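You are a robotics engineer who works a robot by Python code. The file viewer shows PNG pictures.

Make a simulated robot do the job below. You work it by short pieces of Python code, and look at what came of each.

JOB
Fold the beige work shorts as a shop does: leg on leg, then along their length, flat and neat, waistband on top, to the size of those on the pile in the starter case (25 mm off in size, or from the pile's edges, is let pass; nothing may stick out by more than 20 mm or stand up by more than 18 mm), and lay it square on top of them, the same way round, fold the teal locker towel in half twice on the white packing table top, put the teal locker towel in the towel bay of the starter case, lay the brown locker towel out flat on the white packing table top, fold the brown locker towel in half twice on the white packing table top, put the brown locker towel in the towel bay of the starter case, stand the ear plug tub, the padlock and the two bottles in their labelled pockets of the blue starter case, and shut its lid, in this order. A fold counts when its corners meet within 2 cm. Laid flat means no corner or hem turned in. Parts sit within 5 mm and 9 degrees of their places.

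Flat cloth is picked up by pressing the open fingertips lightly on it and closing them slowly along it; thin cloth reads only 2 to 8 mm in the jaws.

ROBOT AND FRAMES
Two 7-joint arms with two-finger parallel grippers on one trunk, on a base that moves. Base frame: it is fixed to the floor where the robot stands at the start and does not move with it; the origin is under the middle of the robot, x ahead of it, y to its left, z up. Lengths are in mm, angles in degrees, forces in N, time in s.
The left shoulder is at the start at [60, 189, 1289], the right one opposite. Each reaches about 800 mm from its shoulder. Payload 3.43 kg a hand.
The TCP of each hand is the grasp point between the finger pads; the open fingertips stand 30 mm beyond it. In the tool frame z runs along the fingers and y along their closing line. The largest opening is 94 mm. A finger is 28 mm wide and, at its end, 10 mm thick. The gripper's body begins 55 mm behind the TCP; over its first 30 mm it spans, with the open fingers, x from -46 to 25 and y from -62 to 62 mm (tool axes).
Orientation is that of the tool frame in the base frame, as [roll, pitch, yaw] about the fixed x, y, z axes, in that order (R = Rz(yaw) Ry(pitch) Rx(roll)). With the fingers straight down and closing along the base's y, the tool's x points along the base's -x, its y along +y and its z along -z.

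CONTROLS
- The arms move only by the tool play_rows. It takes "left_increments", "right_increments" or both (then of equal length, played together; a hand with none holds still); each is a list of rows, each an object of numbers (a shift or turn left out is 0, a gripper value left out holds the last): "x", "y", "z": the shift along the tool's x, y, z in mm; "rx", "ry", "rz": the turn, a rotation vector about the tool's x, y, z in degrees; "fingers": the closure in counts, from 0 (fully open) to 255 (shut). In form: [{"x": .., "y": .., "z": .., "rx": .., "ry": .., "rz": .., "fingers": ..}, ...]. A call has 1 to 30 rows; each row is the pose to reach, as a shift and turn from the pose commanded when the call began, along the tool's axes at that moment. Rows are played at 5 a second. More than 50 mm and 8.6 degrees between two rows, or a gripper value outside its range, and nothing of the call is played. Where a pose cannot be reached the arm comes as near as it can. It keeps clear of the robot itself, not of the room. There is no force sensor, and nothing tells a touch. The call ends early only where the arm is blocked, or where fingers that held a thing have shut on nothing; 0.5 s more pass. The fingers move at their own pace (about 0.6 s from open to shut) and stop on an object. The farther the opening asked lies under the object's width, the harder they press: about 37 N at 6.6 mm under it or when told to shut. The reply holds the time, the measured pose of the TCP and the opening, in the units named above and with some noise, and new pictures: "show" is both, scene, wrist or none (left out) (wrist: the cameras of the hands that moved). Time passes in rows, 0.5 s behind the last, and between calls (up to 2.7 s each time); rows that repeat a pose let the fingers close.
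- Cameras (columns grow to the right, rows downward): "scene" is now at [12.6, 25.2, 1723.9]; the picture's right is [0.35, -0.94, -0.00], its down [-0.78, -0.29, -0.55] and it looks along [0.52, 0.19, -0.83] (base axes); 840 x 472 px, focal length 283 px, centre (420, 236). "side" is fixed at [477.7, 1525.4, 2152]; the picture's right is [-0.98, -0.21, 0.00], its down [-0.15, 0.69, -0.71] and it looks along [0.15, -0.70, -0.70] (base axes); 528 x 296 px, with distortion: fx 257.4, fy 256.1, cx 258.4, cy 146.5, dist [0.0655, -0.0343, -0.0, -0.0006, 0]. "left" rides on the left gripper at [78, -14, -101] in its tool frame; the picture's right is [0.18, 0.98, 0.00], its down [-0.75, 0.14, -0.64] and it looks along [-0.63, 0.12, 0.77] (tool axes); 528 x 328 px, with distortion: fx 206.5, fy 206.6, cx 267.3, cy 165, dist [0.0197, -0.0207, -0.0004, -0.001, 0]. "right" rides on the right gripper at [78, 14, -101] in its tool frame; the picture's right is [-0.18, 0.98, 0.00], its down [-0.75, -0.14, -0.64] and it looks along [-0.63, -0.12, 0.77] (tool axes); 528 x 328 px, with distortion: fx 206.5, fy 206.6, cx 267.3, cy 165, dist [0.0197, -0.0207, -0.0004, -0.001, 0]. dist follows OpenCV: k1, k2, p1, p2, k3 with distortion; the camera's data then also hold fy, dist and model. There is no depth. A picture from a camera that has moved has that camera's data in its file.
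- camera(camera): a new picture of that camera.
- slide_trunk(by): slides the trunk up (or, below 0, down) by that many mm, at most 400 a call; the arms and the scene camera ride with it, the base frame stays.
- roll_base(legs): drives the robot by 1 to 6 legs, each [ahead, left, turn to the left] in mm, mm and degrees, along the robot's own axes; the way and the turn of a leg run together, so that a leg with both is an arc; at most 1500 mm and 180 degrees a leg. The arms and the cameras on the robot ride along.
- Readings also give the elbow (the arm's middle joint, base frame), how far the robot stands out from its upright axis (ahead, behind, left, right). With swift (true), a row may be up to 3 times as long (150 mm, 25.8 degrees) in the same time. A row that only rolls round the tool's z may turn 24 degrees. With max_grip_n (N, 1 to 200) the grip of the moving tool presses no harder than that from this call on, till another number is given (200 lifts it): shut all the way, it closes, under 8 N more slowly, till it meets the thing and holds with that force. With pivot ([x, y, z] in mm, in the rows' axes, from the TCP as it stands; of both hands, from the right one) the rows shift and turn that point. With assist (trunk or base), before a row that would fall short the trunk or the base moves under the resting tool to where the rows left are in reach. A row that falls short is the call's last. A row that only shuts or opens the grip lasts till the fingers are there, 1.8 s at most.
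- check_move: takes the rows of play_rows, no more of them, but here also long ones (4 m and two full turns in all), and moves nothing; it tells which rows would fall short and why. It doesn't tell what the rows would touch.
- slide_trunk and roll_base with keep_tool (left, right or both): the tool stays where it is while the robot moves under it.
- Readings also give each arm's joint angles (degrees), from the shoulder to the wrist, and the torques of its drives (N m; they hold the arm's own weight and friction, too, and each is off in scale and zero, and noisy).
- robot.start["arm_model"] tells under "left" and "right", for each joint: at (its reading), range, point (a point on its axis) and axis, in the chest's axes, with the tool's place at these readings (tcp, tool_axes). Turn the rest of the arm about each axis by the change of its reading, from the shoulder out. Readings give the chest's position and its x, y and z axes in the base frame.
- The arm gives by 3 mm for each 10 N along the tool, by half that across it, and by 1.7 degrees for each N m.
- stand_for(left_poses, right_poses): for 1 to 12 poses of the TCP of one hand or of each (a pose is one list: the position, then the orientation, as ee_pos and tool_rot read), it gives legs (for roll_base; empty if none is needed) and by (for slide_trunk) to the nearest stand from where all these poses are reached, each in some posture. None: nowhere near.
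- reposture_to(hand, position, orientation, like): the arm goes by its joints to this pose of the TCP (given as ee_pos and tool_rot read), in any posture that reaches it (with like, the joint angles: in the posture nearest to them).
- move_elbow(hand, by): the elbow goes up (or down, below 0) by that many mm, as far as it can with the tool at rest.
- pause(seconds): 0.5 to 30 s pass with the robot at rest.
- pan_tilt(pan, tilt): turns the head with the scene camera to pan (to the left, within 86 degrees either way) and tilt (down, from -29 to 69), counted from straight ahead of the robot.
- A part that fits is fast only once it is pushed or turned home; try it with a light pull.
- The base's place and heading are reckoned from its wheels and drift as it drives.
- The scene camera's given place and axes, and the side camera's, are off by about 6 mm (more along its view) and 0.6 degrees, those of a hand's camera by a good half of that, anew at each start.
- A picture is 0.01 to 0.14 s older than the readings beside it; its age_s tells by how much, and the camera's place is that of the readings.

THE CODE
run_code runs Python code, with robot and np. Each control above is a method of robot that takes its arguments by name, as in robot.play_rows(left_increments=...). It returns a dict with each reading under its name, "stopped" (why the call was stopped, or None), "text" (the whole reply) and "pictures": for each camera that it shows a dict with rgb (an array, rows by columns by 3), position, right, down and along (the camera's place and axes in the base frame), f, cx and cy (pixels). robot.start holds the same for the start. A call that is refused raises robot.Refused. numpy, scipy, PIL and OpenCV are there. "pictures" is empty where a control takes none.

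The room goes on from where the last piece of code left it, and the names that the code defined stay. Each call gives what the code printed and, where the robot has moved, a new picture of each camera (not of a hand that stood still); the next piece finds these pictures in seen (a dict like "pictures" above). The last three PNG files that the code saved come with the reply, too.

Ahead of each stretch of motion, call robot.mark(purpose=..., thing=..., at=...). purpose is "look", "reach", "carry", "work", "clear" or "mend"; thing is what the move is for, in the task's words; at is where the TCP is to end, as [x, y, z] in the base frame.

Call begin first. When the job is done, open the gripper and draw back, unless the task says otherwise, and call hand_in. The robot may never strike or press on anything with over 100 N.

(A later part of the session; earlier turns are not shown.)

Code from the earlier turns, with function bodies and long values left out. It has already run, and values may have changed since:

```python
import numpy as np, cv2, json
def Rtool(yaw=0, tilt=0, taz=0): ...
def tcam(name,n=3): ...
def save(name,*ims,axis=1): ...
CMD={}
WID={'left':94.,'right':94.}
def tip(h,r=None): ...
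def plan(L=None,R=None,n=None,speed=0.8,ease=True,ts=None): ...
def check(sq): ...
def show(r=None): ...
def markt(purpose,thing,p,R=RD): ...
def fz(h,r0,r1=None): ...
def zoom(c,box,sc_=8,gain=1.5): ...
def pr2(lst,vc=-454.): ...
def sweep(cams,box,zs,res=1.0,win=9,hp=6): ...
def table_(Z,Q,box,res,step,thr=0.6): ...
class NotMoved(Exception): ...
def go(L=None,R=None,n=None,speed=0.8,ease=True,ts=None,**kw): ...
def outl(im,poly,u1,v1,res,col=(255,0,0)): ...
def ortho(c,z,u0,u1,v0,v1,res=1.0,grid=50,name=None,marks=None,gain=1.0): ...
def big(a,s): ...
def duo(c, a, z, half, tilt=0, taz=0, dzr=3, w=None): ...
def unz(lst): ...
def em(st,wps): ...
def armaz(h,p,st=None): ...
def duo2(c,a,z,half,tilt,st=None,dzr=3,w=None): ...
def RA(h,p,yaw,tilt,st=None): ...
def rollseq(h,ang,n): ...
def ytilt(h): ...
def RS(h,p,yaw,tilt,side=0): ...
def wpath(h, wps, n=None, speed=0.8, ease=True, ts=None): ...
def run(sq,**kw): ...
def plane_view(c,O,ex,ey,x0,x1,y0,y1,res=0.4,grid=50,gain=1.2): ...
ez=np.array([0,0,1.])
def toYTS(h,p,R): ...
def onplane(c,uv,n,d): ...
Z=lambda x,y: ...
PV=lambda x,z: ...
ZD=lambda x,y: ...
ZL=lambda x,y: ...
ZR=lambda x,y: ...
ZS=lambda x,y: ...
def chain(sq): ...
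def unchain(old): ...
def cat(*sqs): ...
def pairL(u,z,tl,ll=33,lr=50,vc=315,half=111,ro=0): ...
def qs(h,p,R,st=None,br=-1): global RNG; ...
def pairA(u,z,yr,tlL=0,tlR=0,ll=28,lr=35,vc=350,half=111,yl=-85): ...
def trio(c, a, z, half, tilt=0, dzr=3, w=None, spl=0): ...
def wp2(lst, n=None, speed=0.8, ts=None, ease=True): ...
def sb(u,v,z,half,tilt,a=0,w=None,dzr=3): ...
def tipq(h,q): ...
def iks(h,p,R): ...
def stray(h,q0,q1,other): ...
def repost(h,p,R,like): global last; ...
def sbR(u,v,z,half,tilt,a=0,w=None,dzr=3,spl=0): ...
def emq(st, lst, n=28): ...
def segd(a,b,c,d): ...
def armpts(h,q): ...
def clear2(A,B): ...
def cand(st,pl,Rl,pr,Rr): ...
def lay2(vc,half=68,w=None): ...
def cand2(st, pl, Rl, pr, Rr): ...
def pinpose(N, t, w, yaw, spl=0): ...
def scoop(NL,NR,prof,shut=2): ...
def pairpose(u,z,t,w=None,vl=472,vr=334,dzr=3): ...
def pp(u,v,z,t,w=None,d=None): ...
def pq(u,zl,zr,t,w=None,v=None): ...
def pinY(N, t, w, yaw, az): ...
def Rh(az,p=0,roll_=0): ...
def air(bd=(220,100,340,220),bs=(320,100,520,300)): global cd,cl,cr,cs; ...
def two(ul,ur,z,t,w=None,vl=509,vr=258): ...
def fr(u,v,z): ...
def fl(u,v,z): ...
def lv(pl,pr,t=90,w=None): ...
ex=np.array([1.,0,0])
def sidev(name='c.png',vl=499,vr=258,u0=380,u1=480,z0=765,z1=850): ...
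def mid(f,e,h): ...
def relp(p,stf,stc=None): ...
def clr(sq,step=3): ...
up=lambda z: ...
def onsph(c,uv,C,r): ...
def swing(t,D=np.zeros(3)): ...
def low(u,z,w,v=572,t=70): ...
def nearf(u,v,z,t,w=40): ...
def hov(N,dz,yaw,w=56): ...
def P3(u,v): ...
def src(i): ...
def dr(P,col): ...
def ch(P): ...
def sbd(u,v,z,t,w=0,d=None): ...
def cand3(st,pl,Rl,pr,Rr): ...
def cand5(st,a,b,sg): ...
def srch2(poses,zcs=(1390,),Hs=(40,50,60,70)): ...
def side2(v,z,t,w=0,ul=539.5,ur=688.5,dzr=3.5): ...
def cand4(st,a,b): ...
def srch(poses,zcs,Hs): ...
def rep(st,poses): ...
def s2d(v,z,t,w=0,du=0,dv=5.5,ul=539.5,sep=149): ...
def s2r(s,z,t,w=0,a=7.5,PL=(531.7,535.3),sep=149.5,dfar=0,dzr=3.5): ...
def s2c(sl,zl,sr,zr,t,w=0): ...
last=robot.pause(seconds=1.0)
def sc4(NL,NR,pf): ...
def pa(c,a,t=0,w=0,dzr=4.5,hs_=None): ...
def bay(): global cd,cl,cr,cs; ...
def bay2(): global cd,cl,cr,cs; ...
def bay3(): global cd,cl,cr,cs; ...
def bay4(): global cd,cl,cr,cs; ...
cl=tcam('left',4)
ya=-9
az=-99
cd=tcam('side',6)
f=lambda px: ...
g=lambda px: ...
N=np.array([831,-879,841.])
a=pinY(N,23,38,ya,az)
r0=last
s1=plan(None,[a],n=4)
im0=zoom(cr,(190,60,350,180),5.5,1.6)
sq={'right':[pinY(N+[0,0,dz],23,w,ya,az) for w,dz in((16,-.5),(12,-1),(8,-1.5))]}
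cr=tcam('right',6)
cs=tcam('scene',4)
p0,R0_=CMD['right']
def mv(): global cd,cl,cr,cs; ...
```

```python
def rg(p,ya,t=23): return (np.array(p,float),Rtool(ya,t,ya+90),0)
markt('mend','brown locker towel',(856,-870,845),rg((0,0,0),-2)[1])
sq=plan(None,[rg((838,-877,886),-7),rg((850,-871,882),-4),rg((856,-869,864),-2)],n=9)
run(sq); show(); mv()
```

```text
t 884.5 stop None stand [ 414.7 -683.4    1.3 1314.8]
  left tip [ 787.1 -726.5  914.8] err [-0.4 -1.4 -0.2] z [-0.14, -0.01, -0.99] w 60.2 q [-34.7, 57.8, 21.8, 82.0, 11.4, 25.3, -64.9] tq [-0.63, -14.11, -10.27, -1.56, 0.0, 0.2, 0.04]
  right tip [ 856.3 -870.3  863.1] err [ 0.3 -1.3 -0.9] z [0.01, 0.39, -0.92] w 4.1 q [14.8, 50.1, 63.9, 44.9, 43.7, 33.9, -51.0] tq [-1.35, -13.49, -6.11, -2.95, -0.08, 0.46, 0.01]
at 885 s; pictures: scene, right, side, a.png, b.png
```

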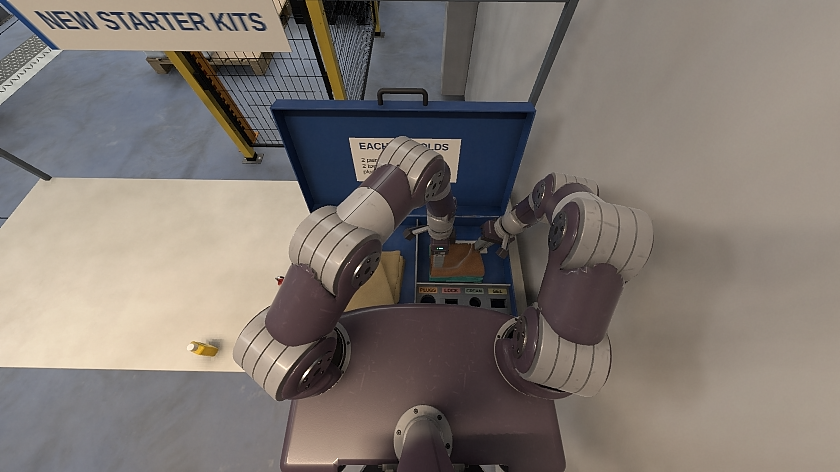

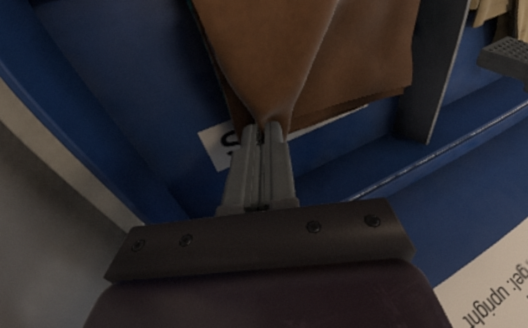

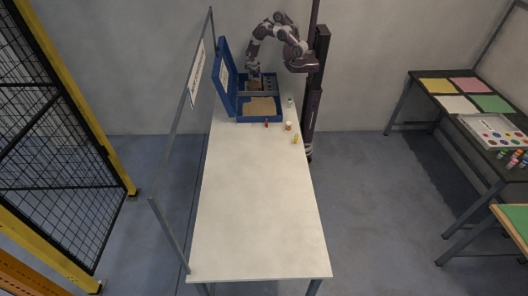

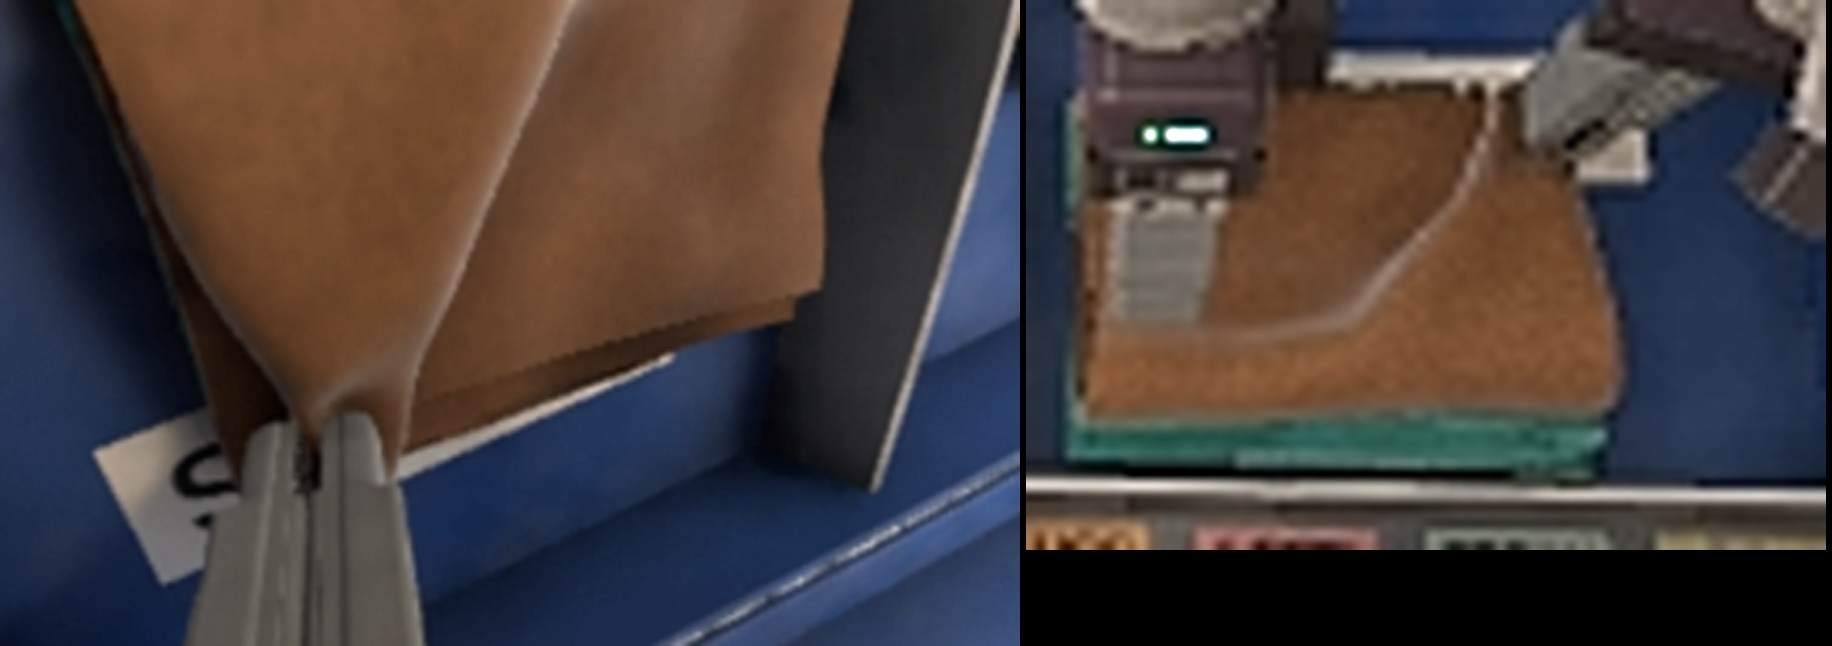

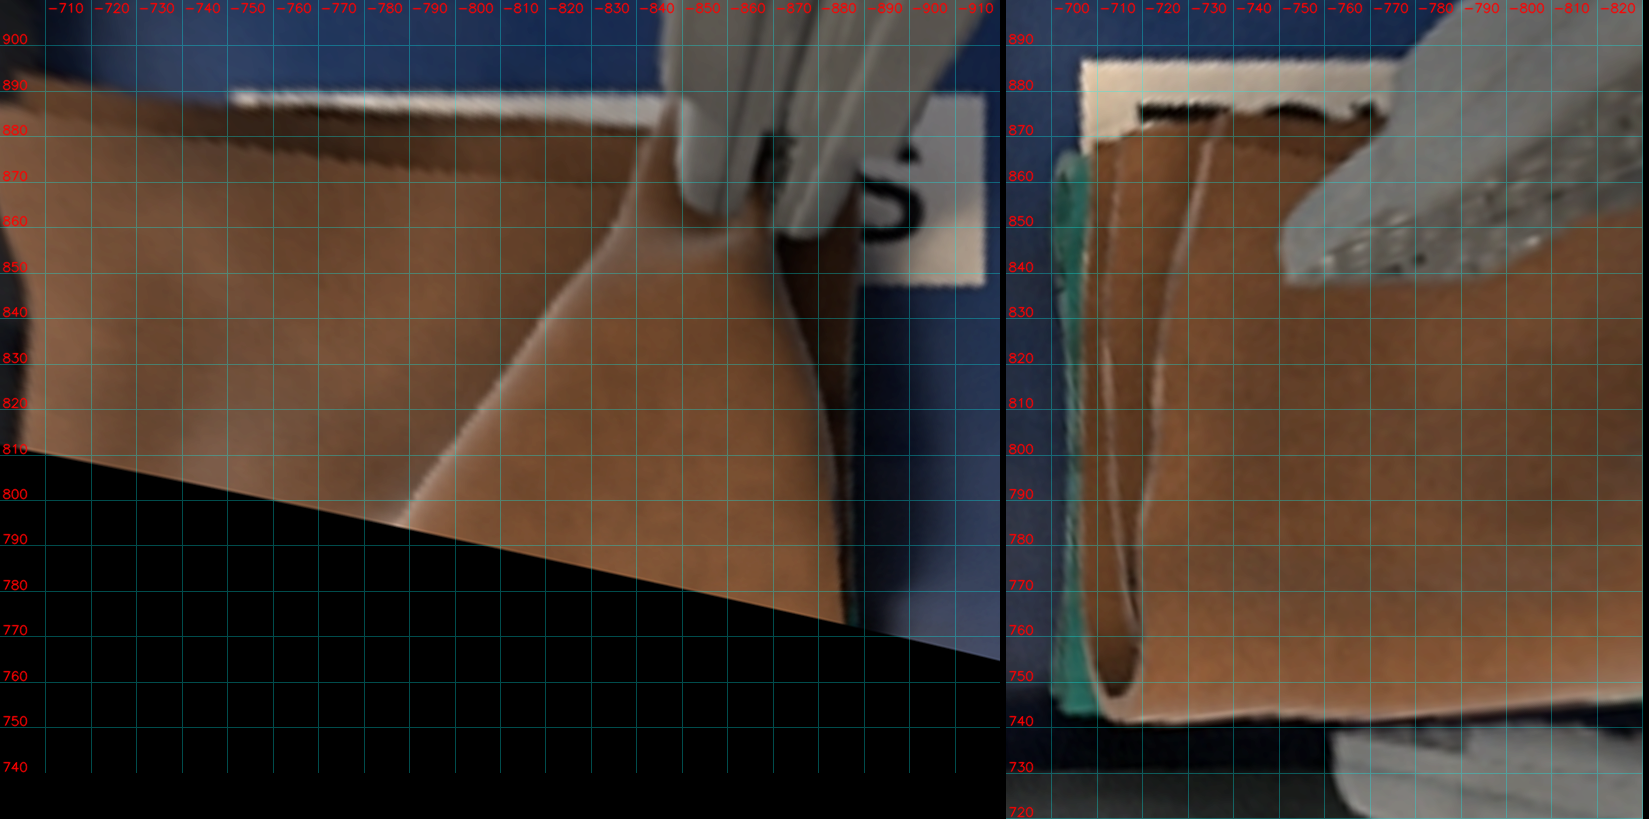

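```python
CLg,CRg=cl,cr
def shov(O,t,w,ya=-180,az=-90):
    # O: inner tip edge of the lower (outer) finger; the other finger lies toward az and higher
    return pinY(O,-t,w,ya,az)
a=shov((852,-714,868),36,34); print(np.round(a[0],1),np.round(a[1],2))
markt('mend','brown locker towel',(852,-738,846),a[1])
sq=plan([((820,-722,912),Rtool(-135,18,-110),46),a],None,speed=0.9)
t_=dict(sq); t_['right']=[(CMD['right'][0],CMD['right'][1],0)]*len(sq['left'])
print(len(sq['left']),clr(t_,2),check(sq)[:200], qs('left',a[0],a[1],br=1))
```

```text
[ 852.  -727.8  878. ] [[ 1.   0.  -0. ]
 [ 0.  -0.8 -0.6]
 [-0.   0.6 -0.8]]
17 [(215, 23, 33), (222, 20, 33), (231, 20, 33), (240, 23, 33), (248, -23, 33), (255, 25, 33), (262, 30, 33), (266, 33, 33), (268, 35, 33)] left hand would fall short: row 13, 14, 15, 16, 17 (row 13: joint 3, 4, 7 at its end (1 is at the shoulder); short by 4.0 mm and 5.0 degrees; another posture of the arm reaches the last pose; with ass [[-15, 55, 62, 39, 71, 37, 130], [-15, 76, 11, 83, 90, 35, 107], [-15, 93, -24, 102, 92, 35, 105]]
at 885 s; pictures: scene, side
```

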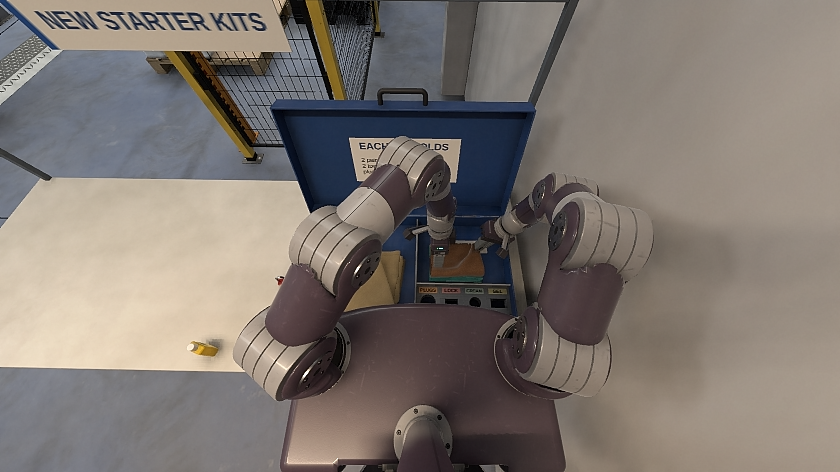

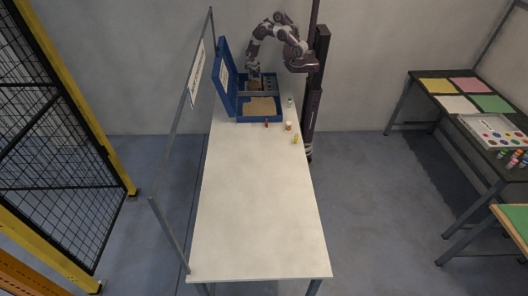

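```python
a=shov((852,-714,868),36,34,ya=0)
markt('mend','brown locker towel',(852,-738,846),a[1])
sq=plan([((822,-724,908),Rtool(-44,18,-105),46),a],None,speed=0.9)
t_=dict(sq); t_['right']=[(CMD['right'][0],CMD['right'][1],0)]*len(sq['left'])
print(len(sq['left']),clr(t_,2),check(sq)[:200], qs('left',a[0],a[1],br=1))
run(sq); show()
cl=tcam('left',8); print(cl['position'])
save('a.png',zoom(cl,(170,40,370,190),7,1.8))
save('b.png',ortho(cl,836,740,900,-830,-690,0.2,10,gain=1.8),plane_view(cl,np.array([0,-720.,0]),ex,ez,760,900,795,885,0.15,10,1.9))
```

```text
16 [(215, 26, 33), (222, 25, 33), (231, 24, 33), (240, 22, 33), (250, 26, 33), (258, 30, 33), (264, 33, 33), (268, 35, 33)] every row is in reach [[-15, 55, 62, 39, 71, 37, -50], [-15, 76, 11, 83, 90, 35, -73], [-15, 93, -24, 102, 92, 35, -75]]
t 888.3 stop None stand [ 414.7 -683.4    1.3 1315. ]
  left tip [ 852.  -728.4  877.7] err [-0.  -0.7 -0.3] z [-0.0, -0.59, -0.81] w 33.3 q [-15.3, 63.4, 36.9, 66.1, 85.2, 35.0, -66.6] tq [-0.22, -14.23, -9.88, -1.48, 0.14, 0.6, 0.01]
  right tip [ 856.3 -870.1  863.3] err [ 0.3 -1.1 -0.7] z [0.01, 0.39, -0.92] w 4.1 q [14.8, 50.1, 64.0, 44.9, 43.7, 33.9, -51.1] tq [-0.91, -12.56, -6.03, -3.12, -0.02, 0.48, 0.01]
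[ 774.5 -663.7  994. ]
at 888 s; pictures: scene, left, side, a.png, b.png
```

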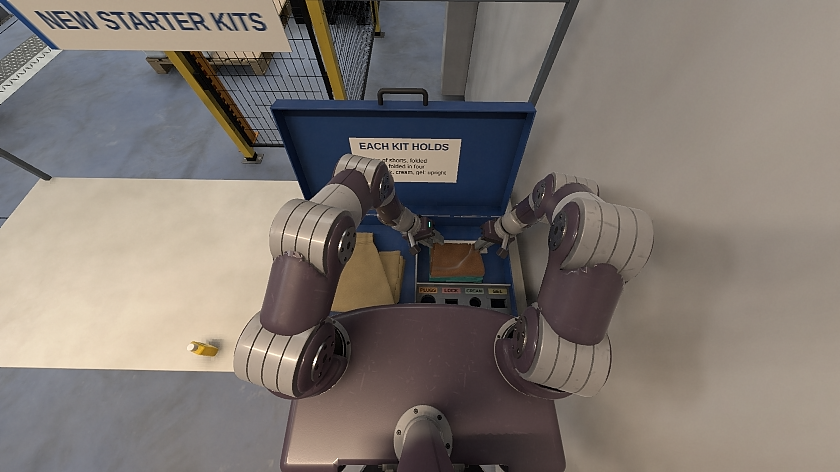

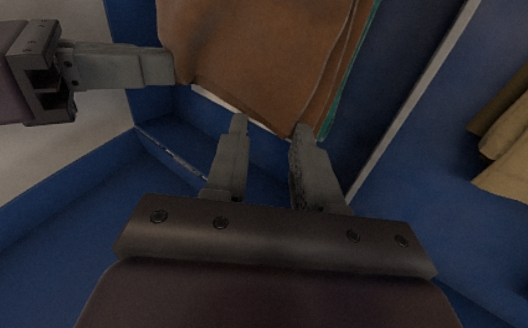

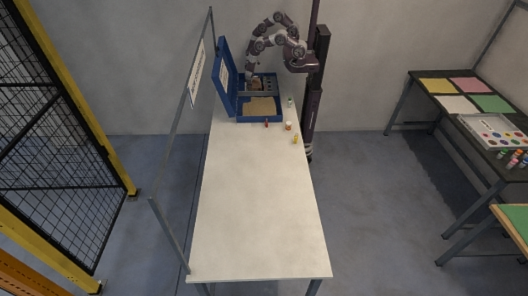

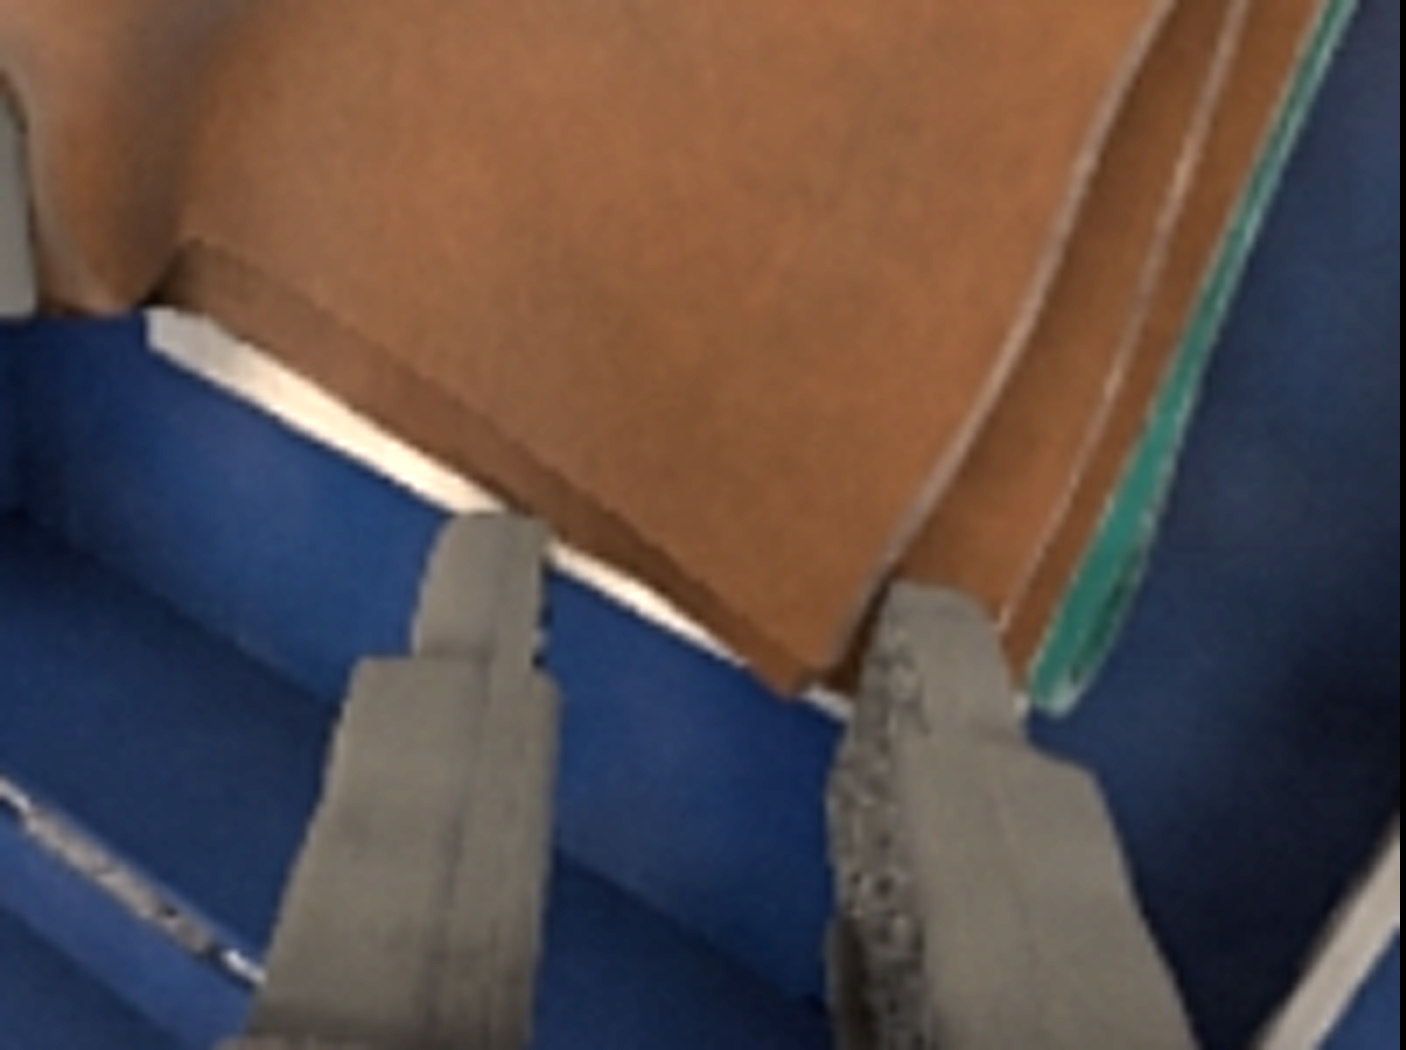

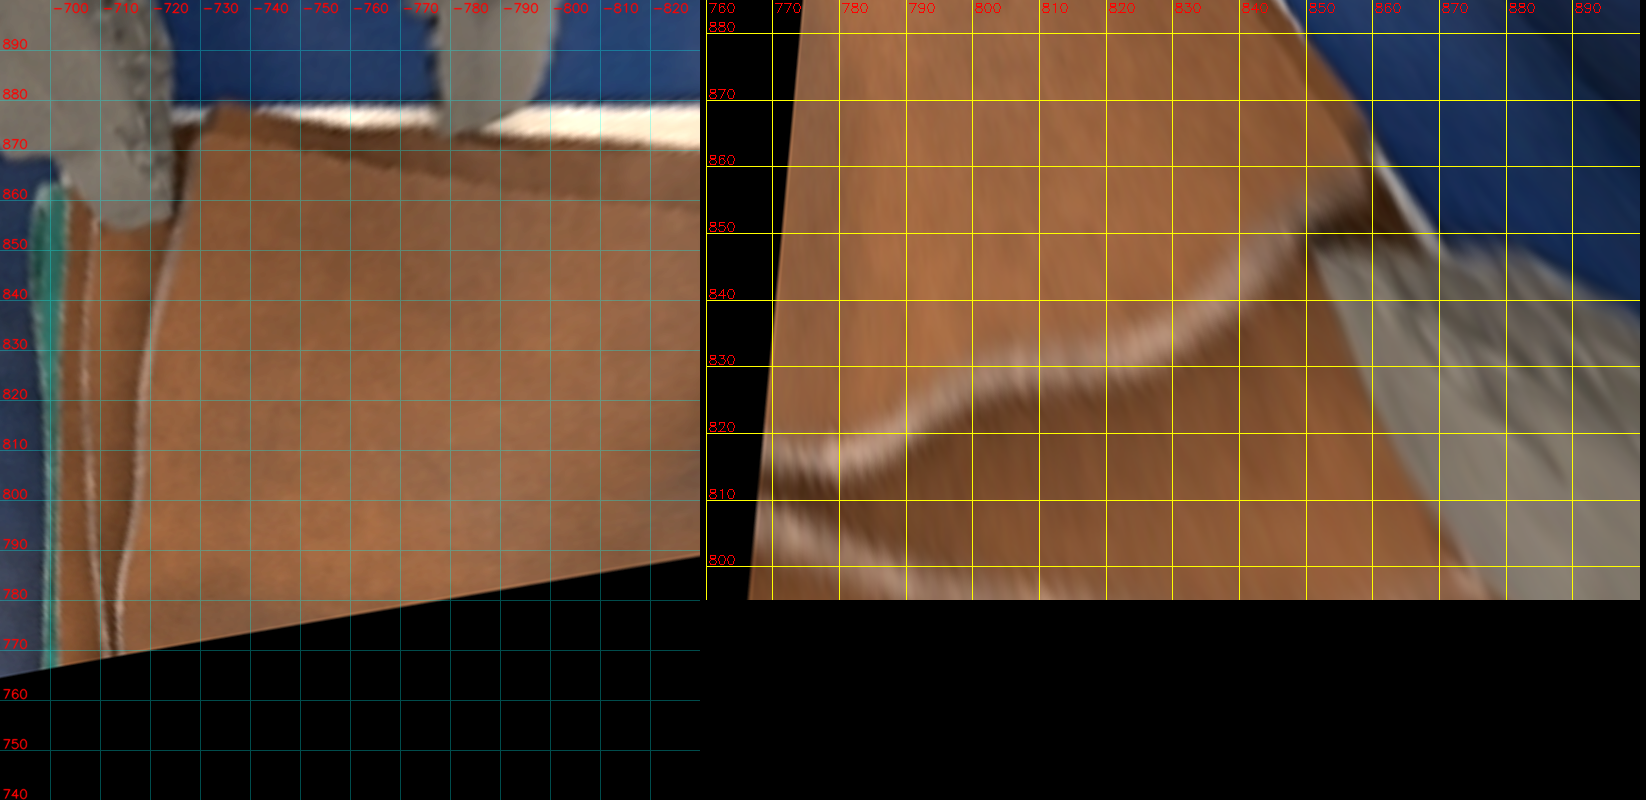

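```python
r0=last
go([shov((857,-717,845),36,30,ya=0)],None,n=4); print(fz('left',r0))
cl=tcam('left',6); im0=zoom(cl,(210,70,350,170),6.3,1.9)
go([shov((857,-728,844.5),36,30,ya=0)],None,n=3); show(); print(fz('left',r0))
cl=tcam('left',6); cr=tcam('right',6)
save('a.png',im0,zoom(cl,(210,70,350,170),6.3,1.9))
save('b.png',zoom(cr,(340,20,480,130),7,1.8))
```

```text
(np.float64(-0.25602341960475916), [-0.03, -0.54, 0.52, 0.12, 0.14, -0.05, -0.02])
t 890.5 stop None stand [ 414.7 -683.4    1.3 1315. ]
  left tip [ 856.5 -741.3  852.5] err [-0.5 -1.2 -0.8] z [-0.0, -0.59, -0.81] w 30.3 q [-17.0, 69.9, 34.5, 60.7, 84.7, 34.6, -64.1] tq [-0.64, -14.86, -9.42, -1.85, 0.22, 0.62, 0.0]
  right tip [ 856.3 -870.1  863.3] err [ 0.3 -1.1 -0.7] z [0.01, 0.39, -0.92] w 4.1 q [14.8, 50.1, 64.0, 44.9, 43.7, 33.9, -51.1] tq [-1.0, -12.63, -5.95, -3.32, -0.05, 0.5, -0.08]
(np.float64(-0.6773242545629038), [-0.42, -0.63, 0.46, -0.37, 0.08, 0.02, -0.01])
at 891 s; pictures: scene, left, side, a.png, b.png
```

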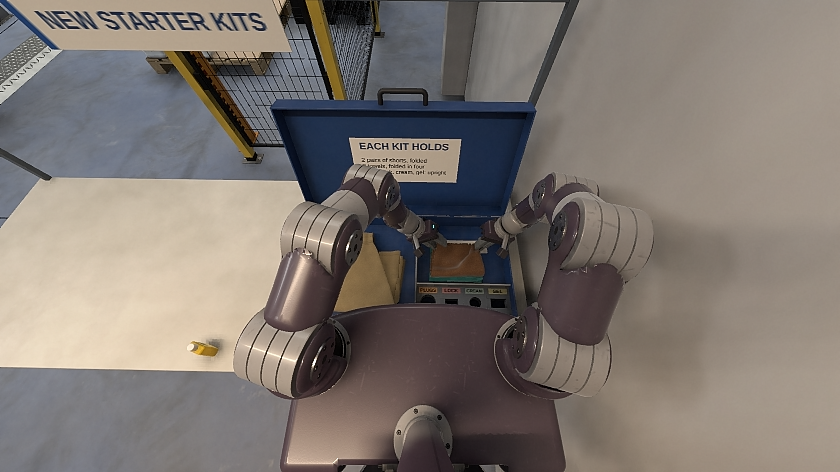

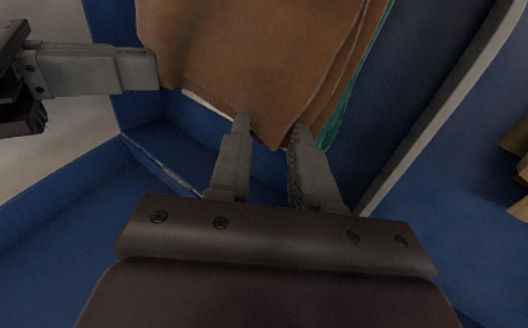

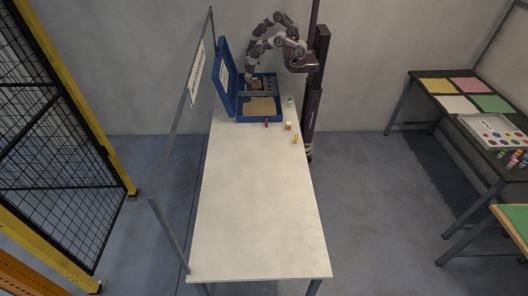

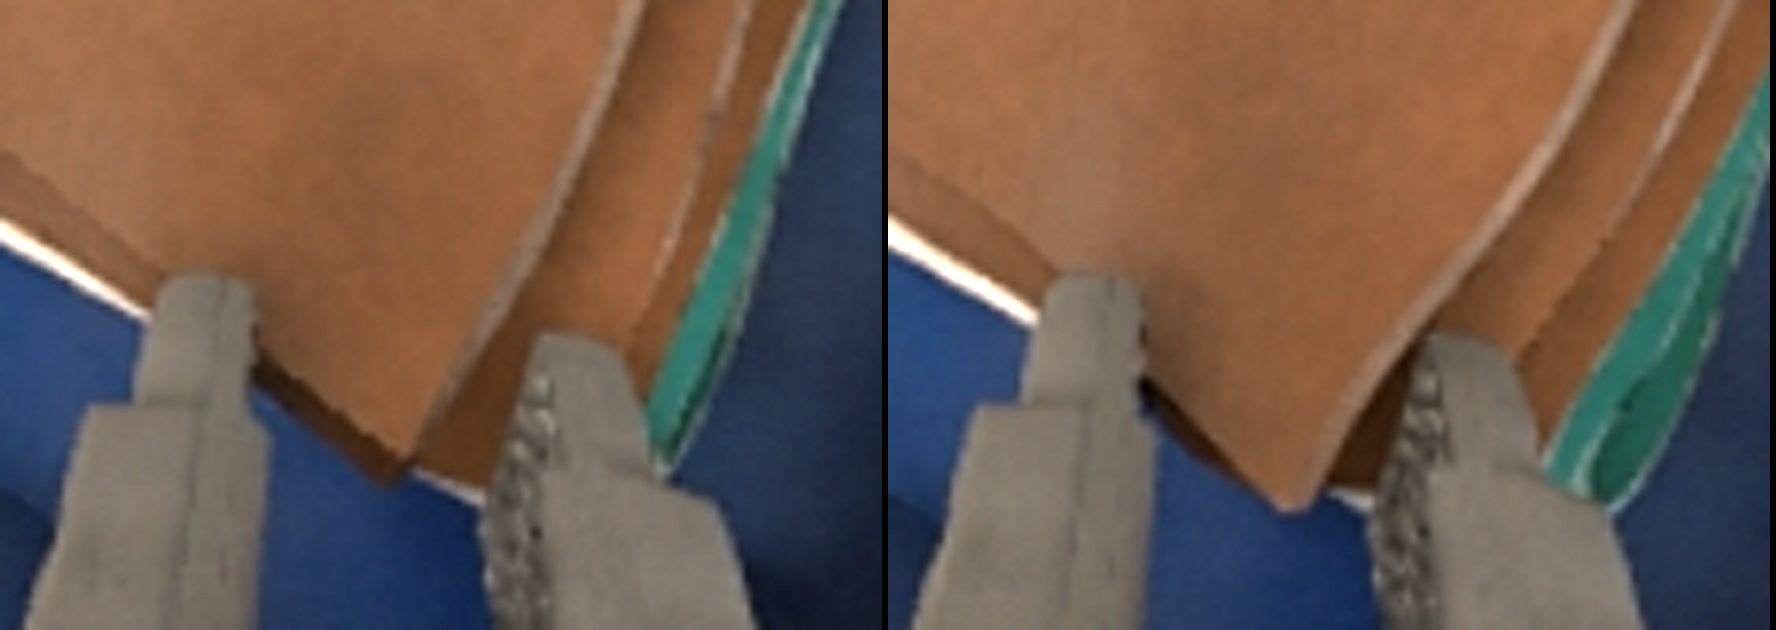

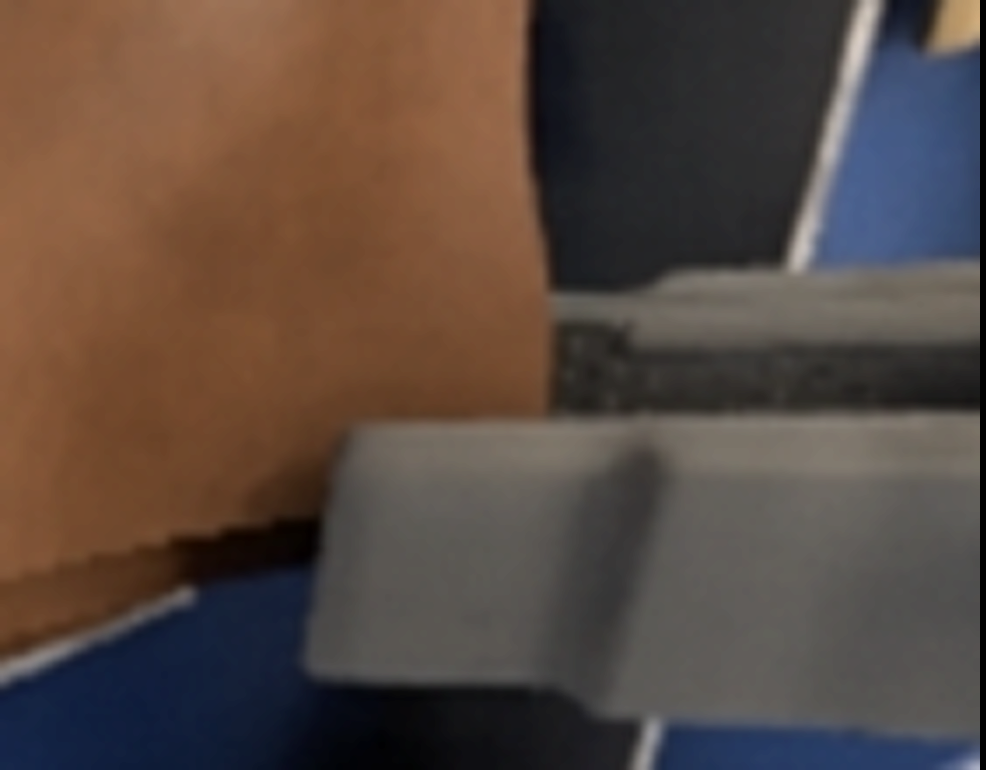

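```python
sq={'left':[shov(O,36,w,ya=0) for O,w in[((857,-731,845),26),((857,-733,845.5),21),((857,-734,846.5),16),((857,-734,847.5),11),((857,-734,848),7)]]}
sq['left']+=[(sq['left'][-1][0],sq['left'][-1][1],0)]*2
run(sq); show()
cl=tcam('left',6); cr=tcam('right',6)
save('a.png',zoom(cl,(210,70,350,170),6.3,1.9),zoom(cr,(340,20,480,130),6,1.8))
```

```text
STOPPED stopped in row 5 (left hand): the held thing left the tool; the commanded pose is now the measured one
Traceback (most recent call last):
  File "code410", line 3, in <module>
    run(sq); show()
    ~~~^^^^
  File "code94", line 30, in run
    if not play(sq,**kw): raise NotMoved('stopped: '+str(last['stopped']))
                          ^^^^^^^^^^^^^^^^^^^^^^^^^^^^^^^^^^^^^^^^^^^^^^^^
NotMoved: stopped: stopped in row 5 (left hand): the held thing left the tool; the commanded pose is now the measured one
at 892 s; pictures: scene, left, side
```

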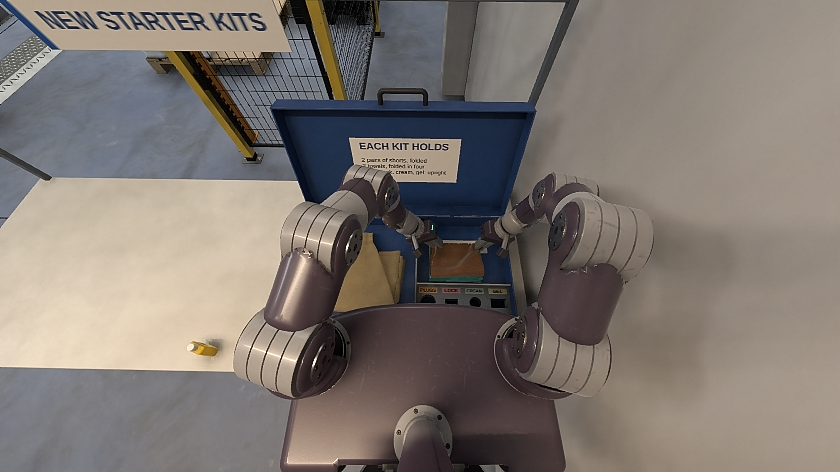

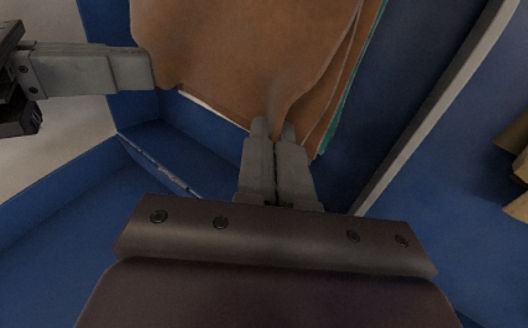

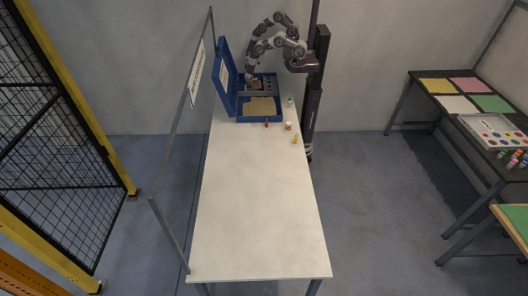

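```python
show()
cl=tcam('left',8); cr=tcam('right',6)
save('a.png',zoom(cl,(220,70,350,170),8,1.9),zoom(cr,(340,20,480,130),6,1.8))
```

```text
t 891.8 stop stopped in row 5 (left hand): the held thing left the tool; the commanded pose is now the measured one stand [ 414.7 -683.4    1.3 1315. ]
  left tip [ 856.7 -737.7  849.4] err [0. 0. 0.] z [-0.0, -0.58, -0.81] w 6.1 q [-16.5, 70.3, 34.7, 60.3, 84.7, 34.5, -64.8] tq [-0.19, -14.6, -9.84, -1.76, 0.2, 0.61, 0.04]
  right tip [ 856.3 -870.1  863.3] err [0. 0. 0.] z [0.01, 0.39, -0.92] w 4.1 q [14.8, 50.1, 64.0, 44.9, 43.7, 33.9, -51.1] tq [-0.59, -13.39, -6.02, -3.0, -0.03, 0.47, -0.01]
at 892 s; pictures: a.png
```

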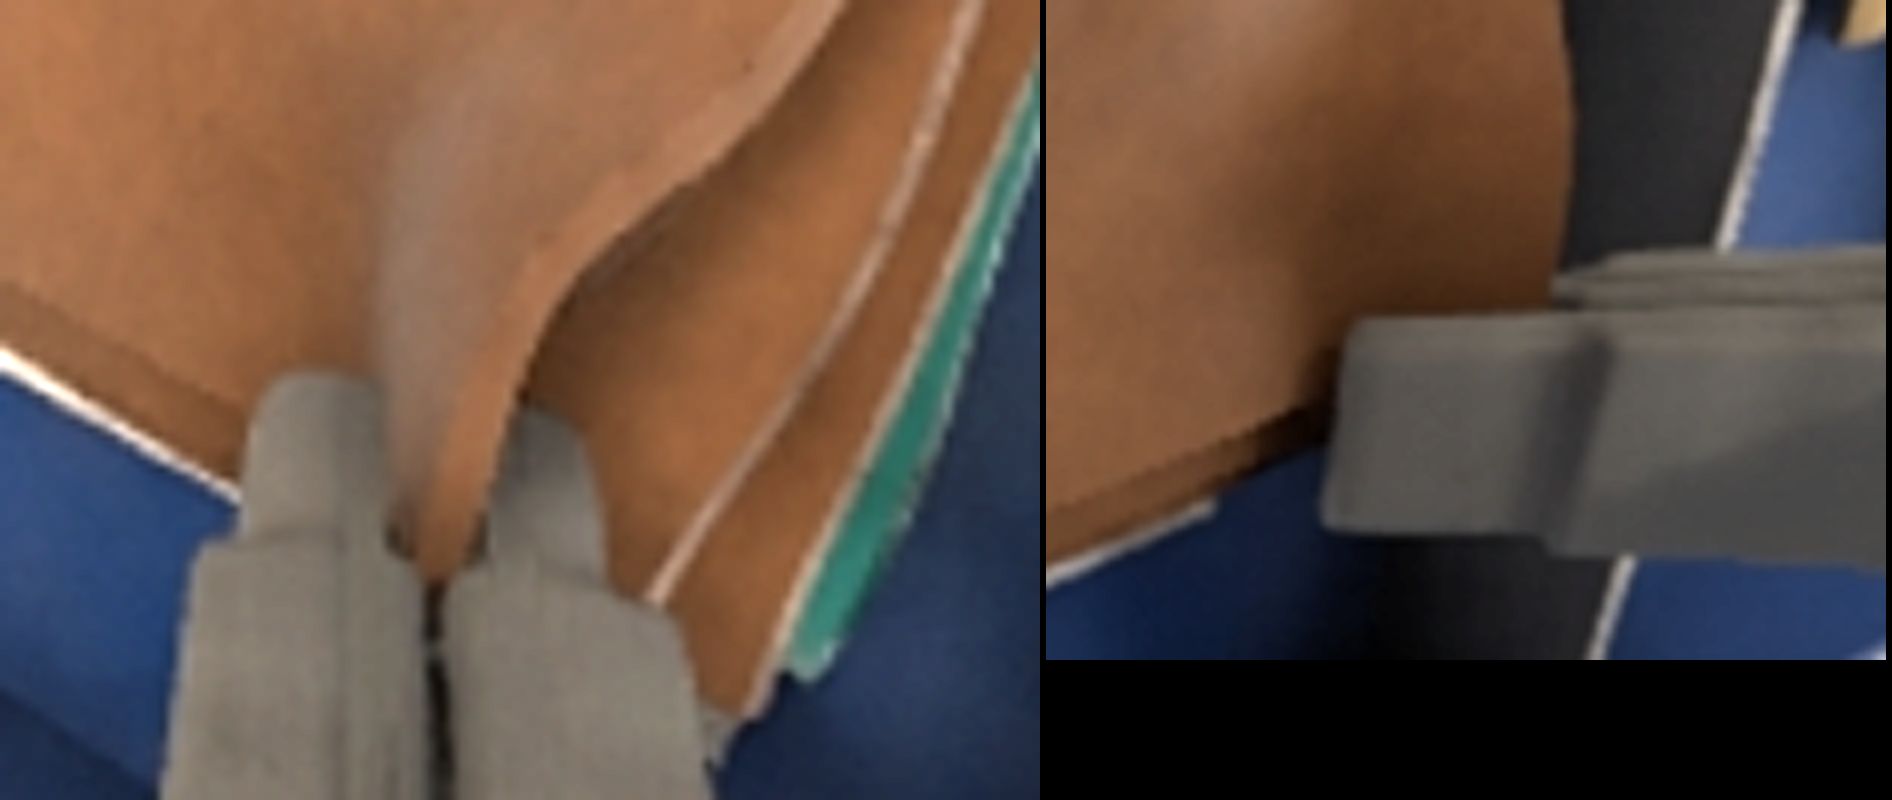

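```python
WID['right']=0
p0,R0_=CMD['left']; R1=Rtool(4,36,-86)
markt('mend','brown locker towel',(859,-723,846),R1)
s1={'left':[(p0,R0_,0)]*2}
WID['left']=0
s2=plan([(p0+[0,4,12],R0_,0),(p0+[3,15,12],R1,0)],None,n=6)
run(cat(s1,s2)); show()
def mv2():
    global cr,cl,cs,cd
    cr=tcam('right',6); cl=tcam('left',6); cs=tcam('scene',4)
    save('a.png',zoom(cl,(130,0,400,190),3.4,1.8),zoom(cr,(170,0,440,190),3.4,1.6))
    save('b.png',zoom(cs,(420,232,500,290),12,1.6),ortho(cl,836,740,900,-860,-690,0.22,10,gain=1.8))
mv2()
```

```text
t 898.6 stop None stand [ 414.7 -683.4    1.3 1315. ]
  left tip [ 859.8 -722.7  861.5] err [ 0.1 -0.   0.2] z [0.04, -0.59, -0.81] w 6.1 q [-14.6, 65.7, 38.4, 62.8, 89.1, 34.1, -67.5] tq [0.42, -13.66, -9.54, -1.52, 0.15, 0.38, 0.16]
  right tip [ 856.2 -869.7  863.3] err [-0.1  0.4  0. ] z [0.01, 0.4, -0.92] w 4.1 q [14.8, 50.1, 64.0, 44.9, 43.8, 34.0, -51.2] tq [-0.26, -12.68, -6.16, -3.61, -0.14, 0.17, -0.06]
at 899 s; pictures: scene, left, side, a.png, b.png
```

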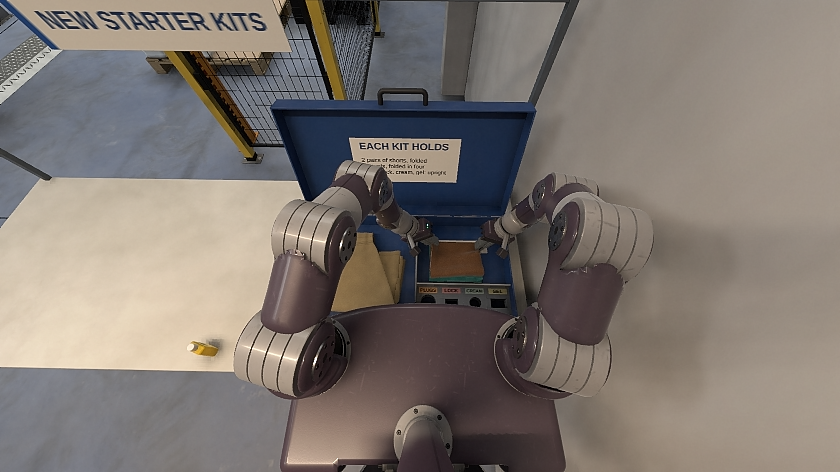

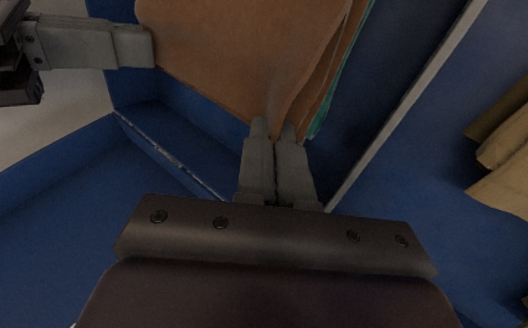

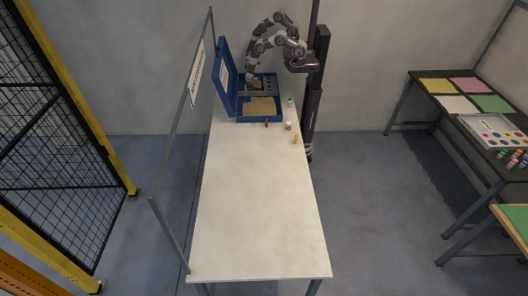

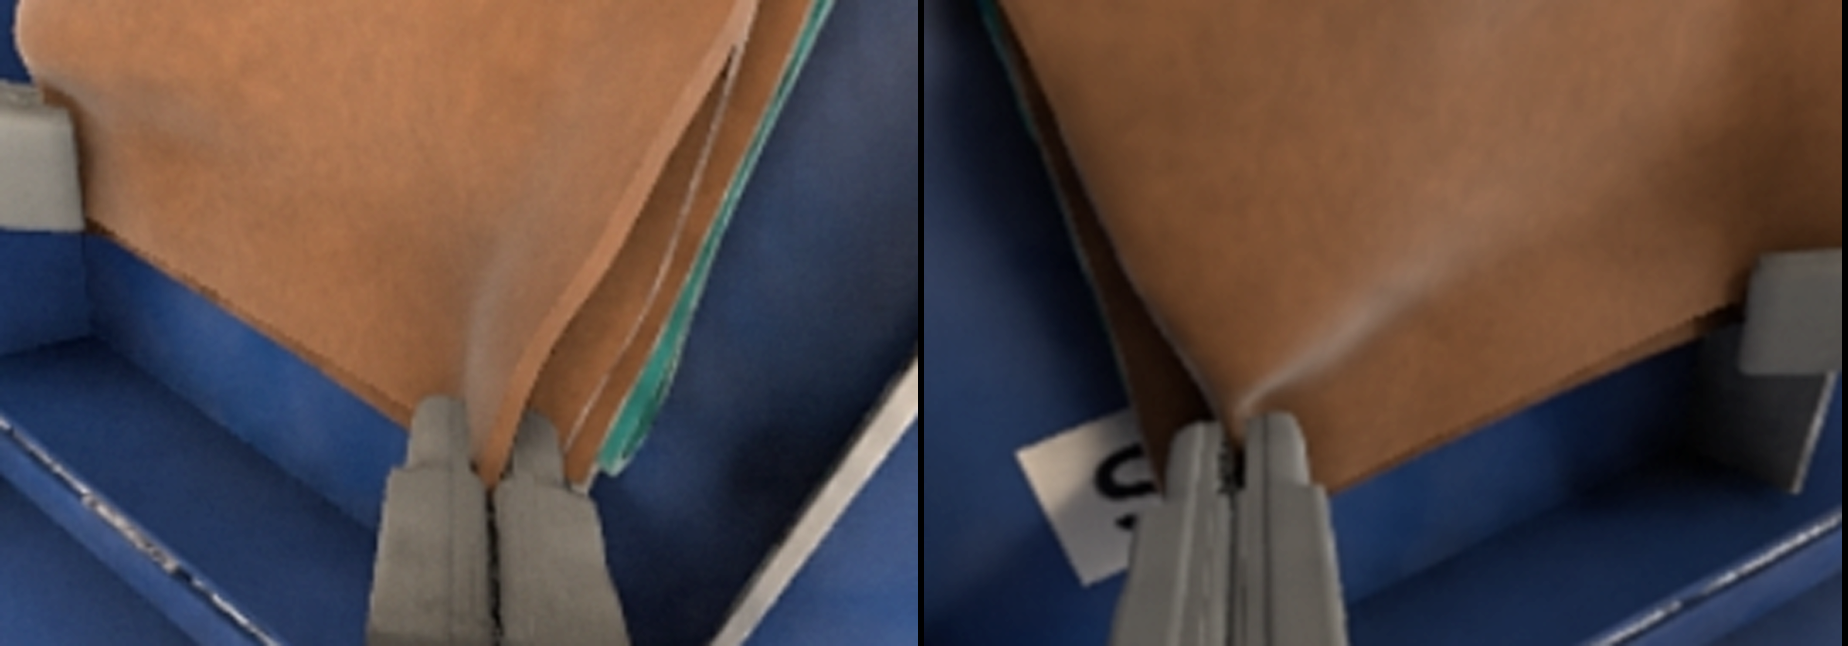

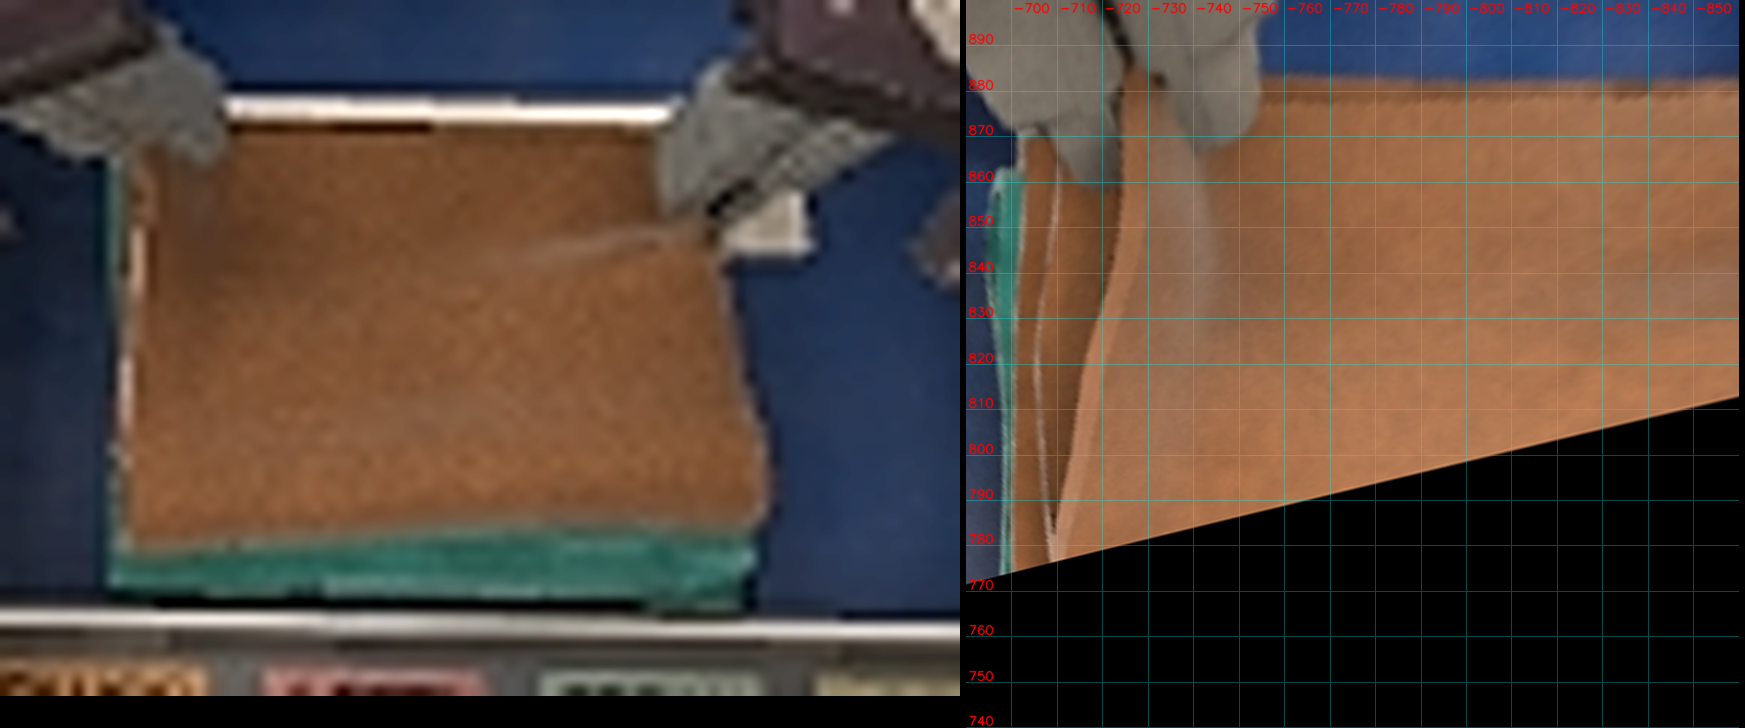

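```python
NL=np.array([866.5,-725.4,847.]); NR=np.array([858.7,-867.6,843.5])
def rel(t,w,dz=0): return pinY(NL+[0,0,dz],t,w,2,92), pinY(NR+[0,0,dz],min(t*23/33,23),w-2 if w>8 else w,-1,-91)
a=pinY(NL,33,6,2,92); b=pinY(NR,23,4,-1,-91); a=(a[0],a[1],0); b=(b[0],b[1],0)
print(a[0],b[0],np.linalg.norm(a[0]-b[0]),np.linalg.norm(tip('left')-tip('right')))
s1=plan([(a[0]+[-1,0,9],a[1],0),a],[(b[0]+[0,0,12],b[1],0),b],n=6)
r0=last; run(s1); show(); print(fz('left',r0),fz('right',r0)); mv2()
```

```text
[ 866.4 -722.9  845.4] [ 858.7 -869.4  842.7] 146.78355873527633 147.06693786361637
t 900.2 stop None stand [ 414.7 -683.4    1.3 1315. ]
  left tip [ 866.4 -722.9  845.9] err [0.  0.  0.5] z [0.02, -0.55, -0.84] w 6.1 q [-15.6, 70.5, 33.7, 60.6, 82.7, 31.9, -61.9] tq [0.27, -13.81, -9.52, -1.14, 0.12, 0.24, 0.1]
  right tip [ 858.8 -868.9  843. ] err [0.1 0.6 0.3] z [0.01, 0.39, -0.92] w 4.1 q [14.4, 55.6, 62.0, 41.5, 43.6, 33.8, -51.6] tq [0.2, -12.81, -5.88, -3.16, -0.21, 0.28, -0.02]
(np.float64(-0.024402281311186182), [-0.15, -0.15, 0.02, 0.38, -0.03, -0.14, -0.06]) (np.float64(0.3388527841378985), [0.46, -0.13, 0.28, 0.45, -0.07, 0.11, 0.04])
at 900 s; pictures: scene, right, left, side, a.png, b.png
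```

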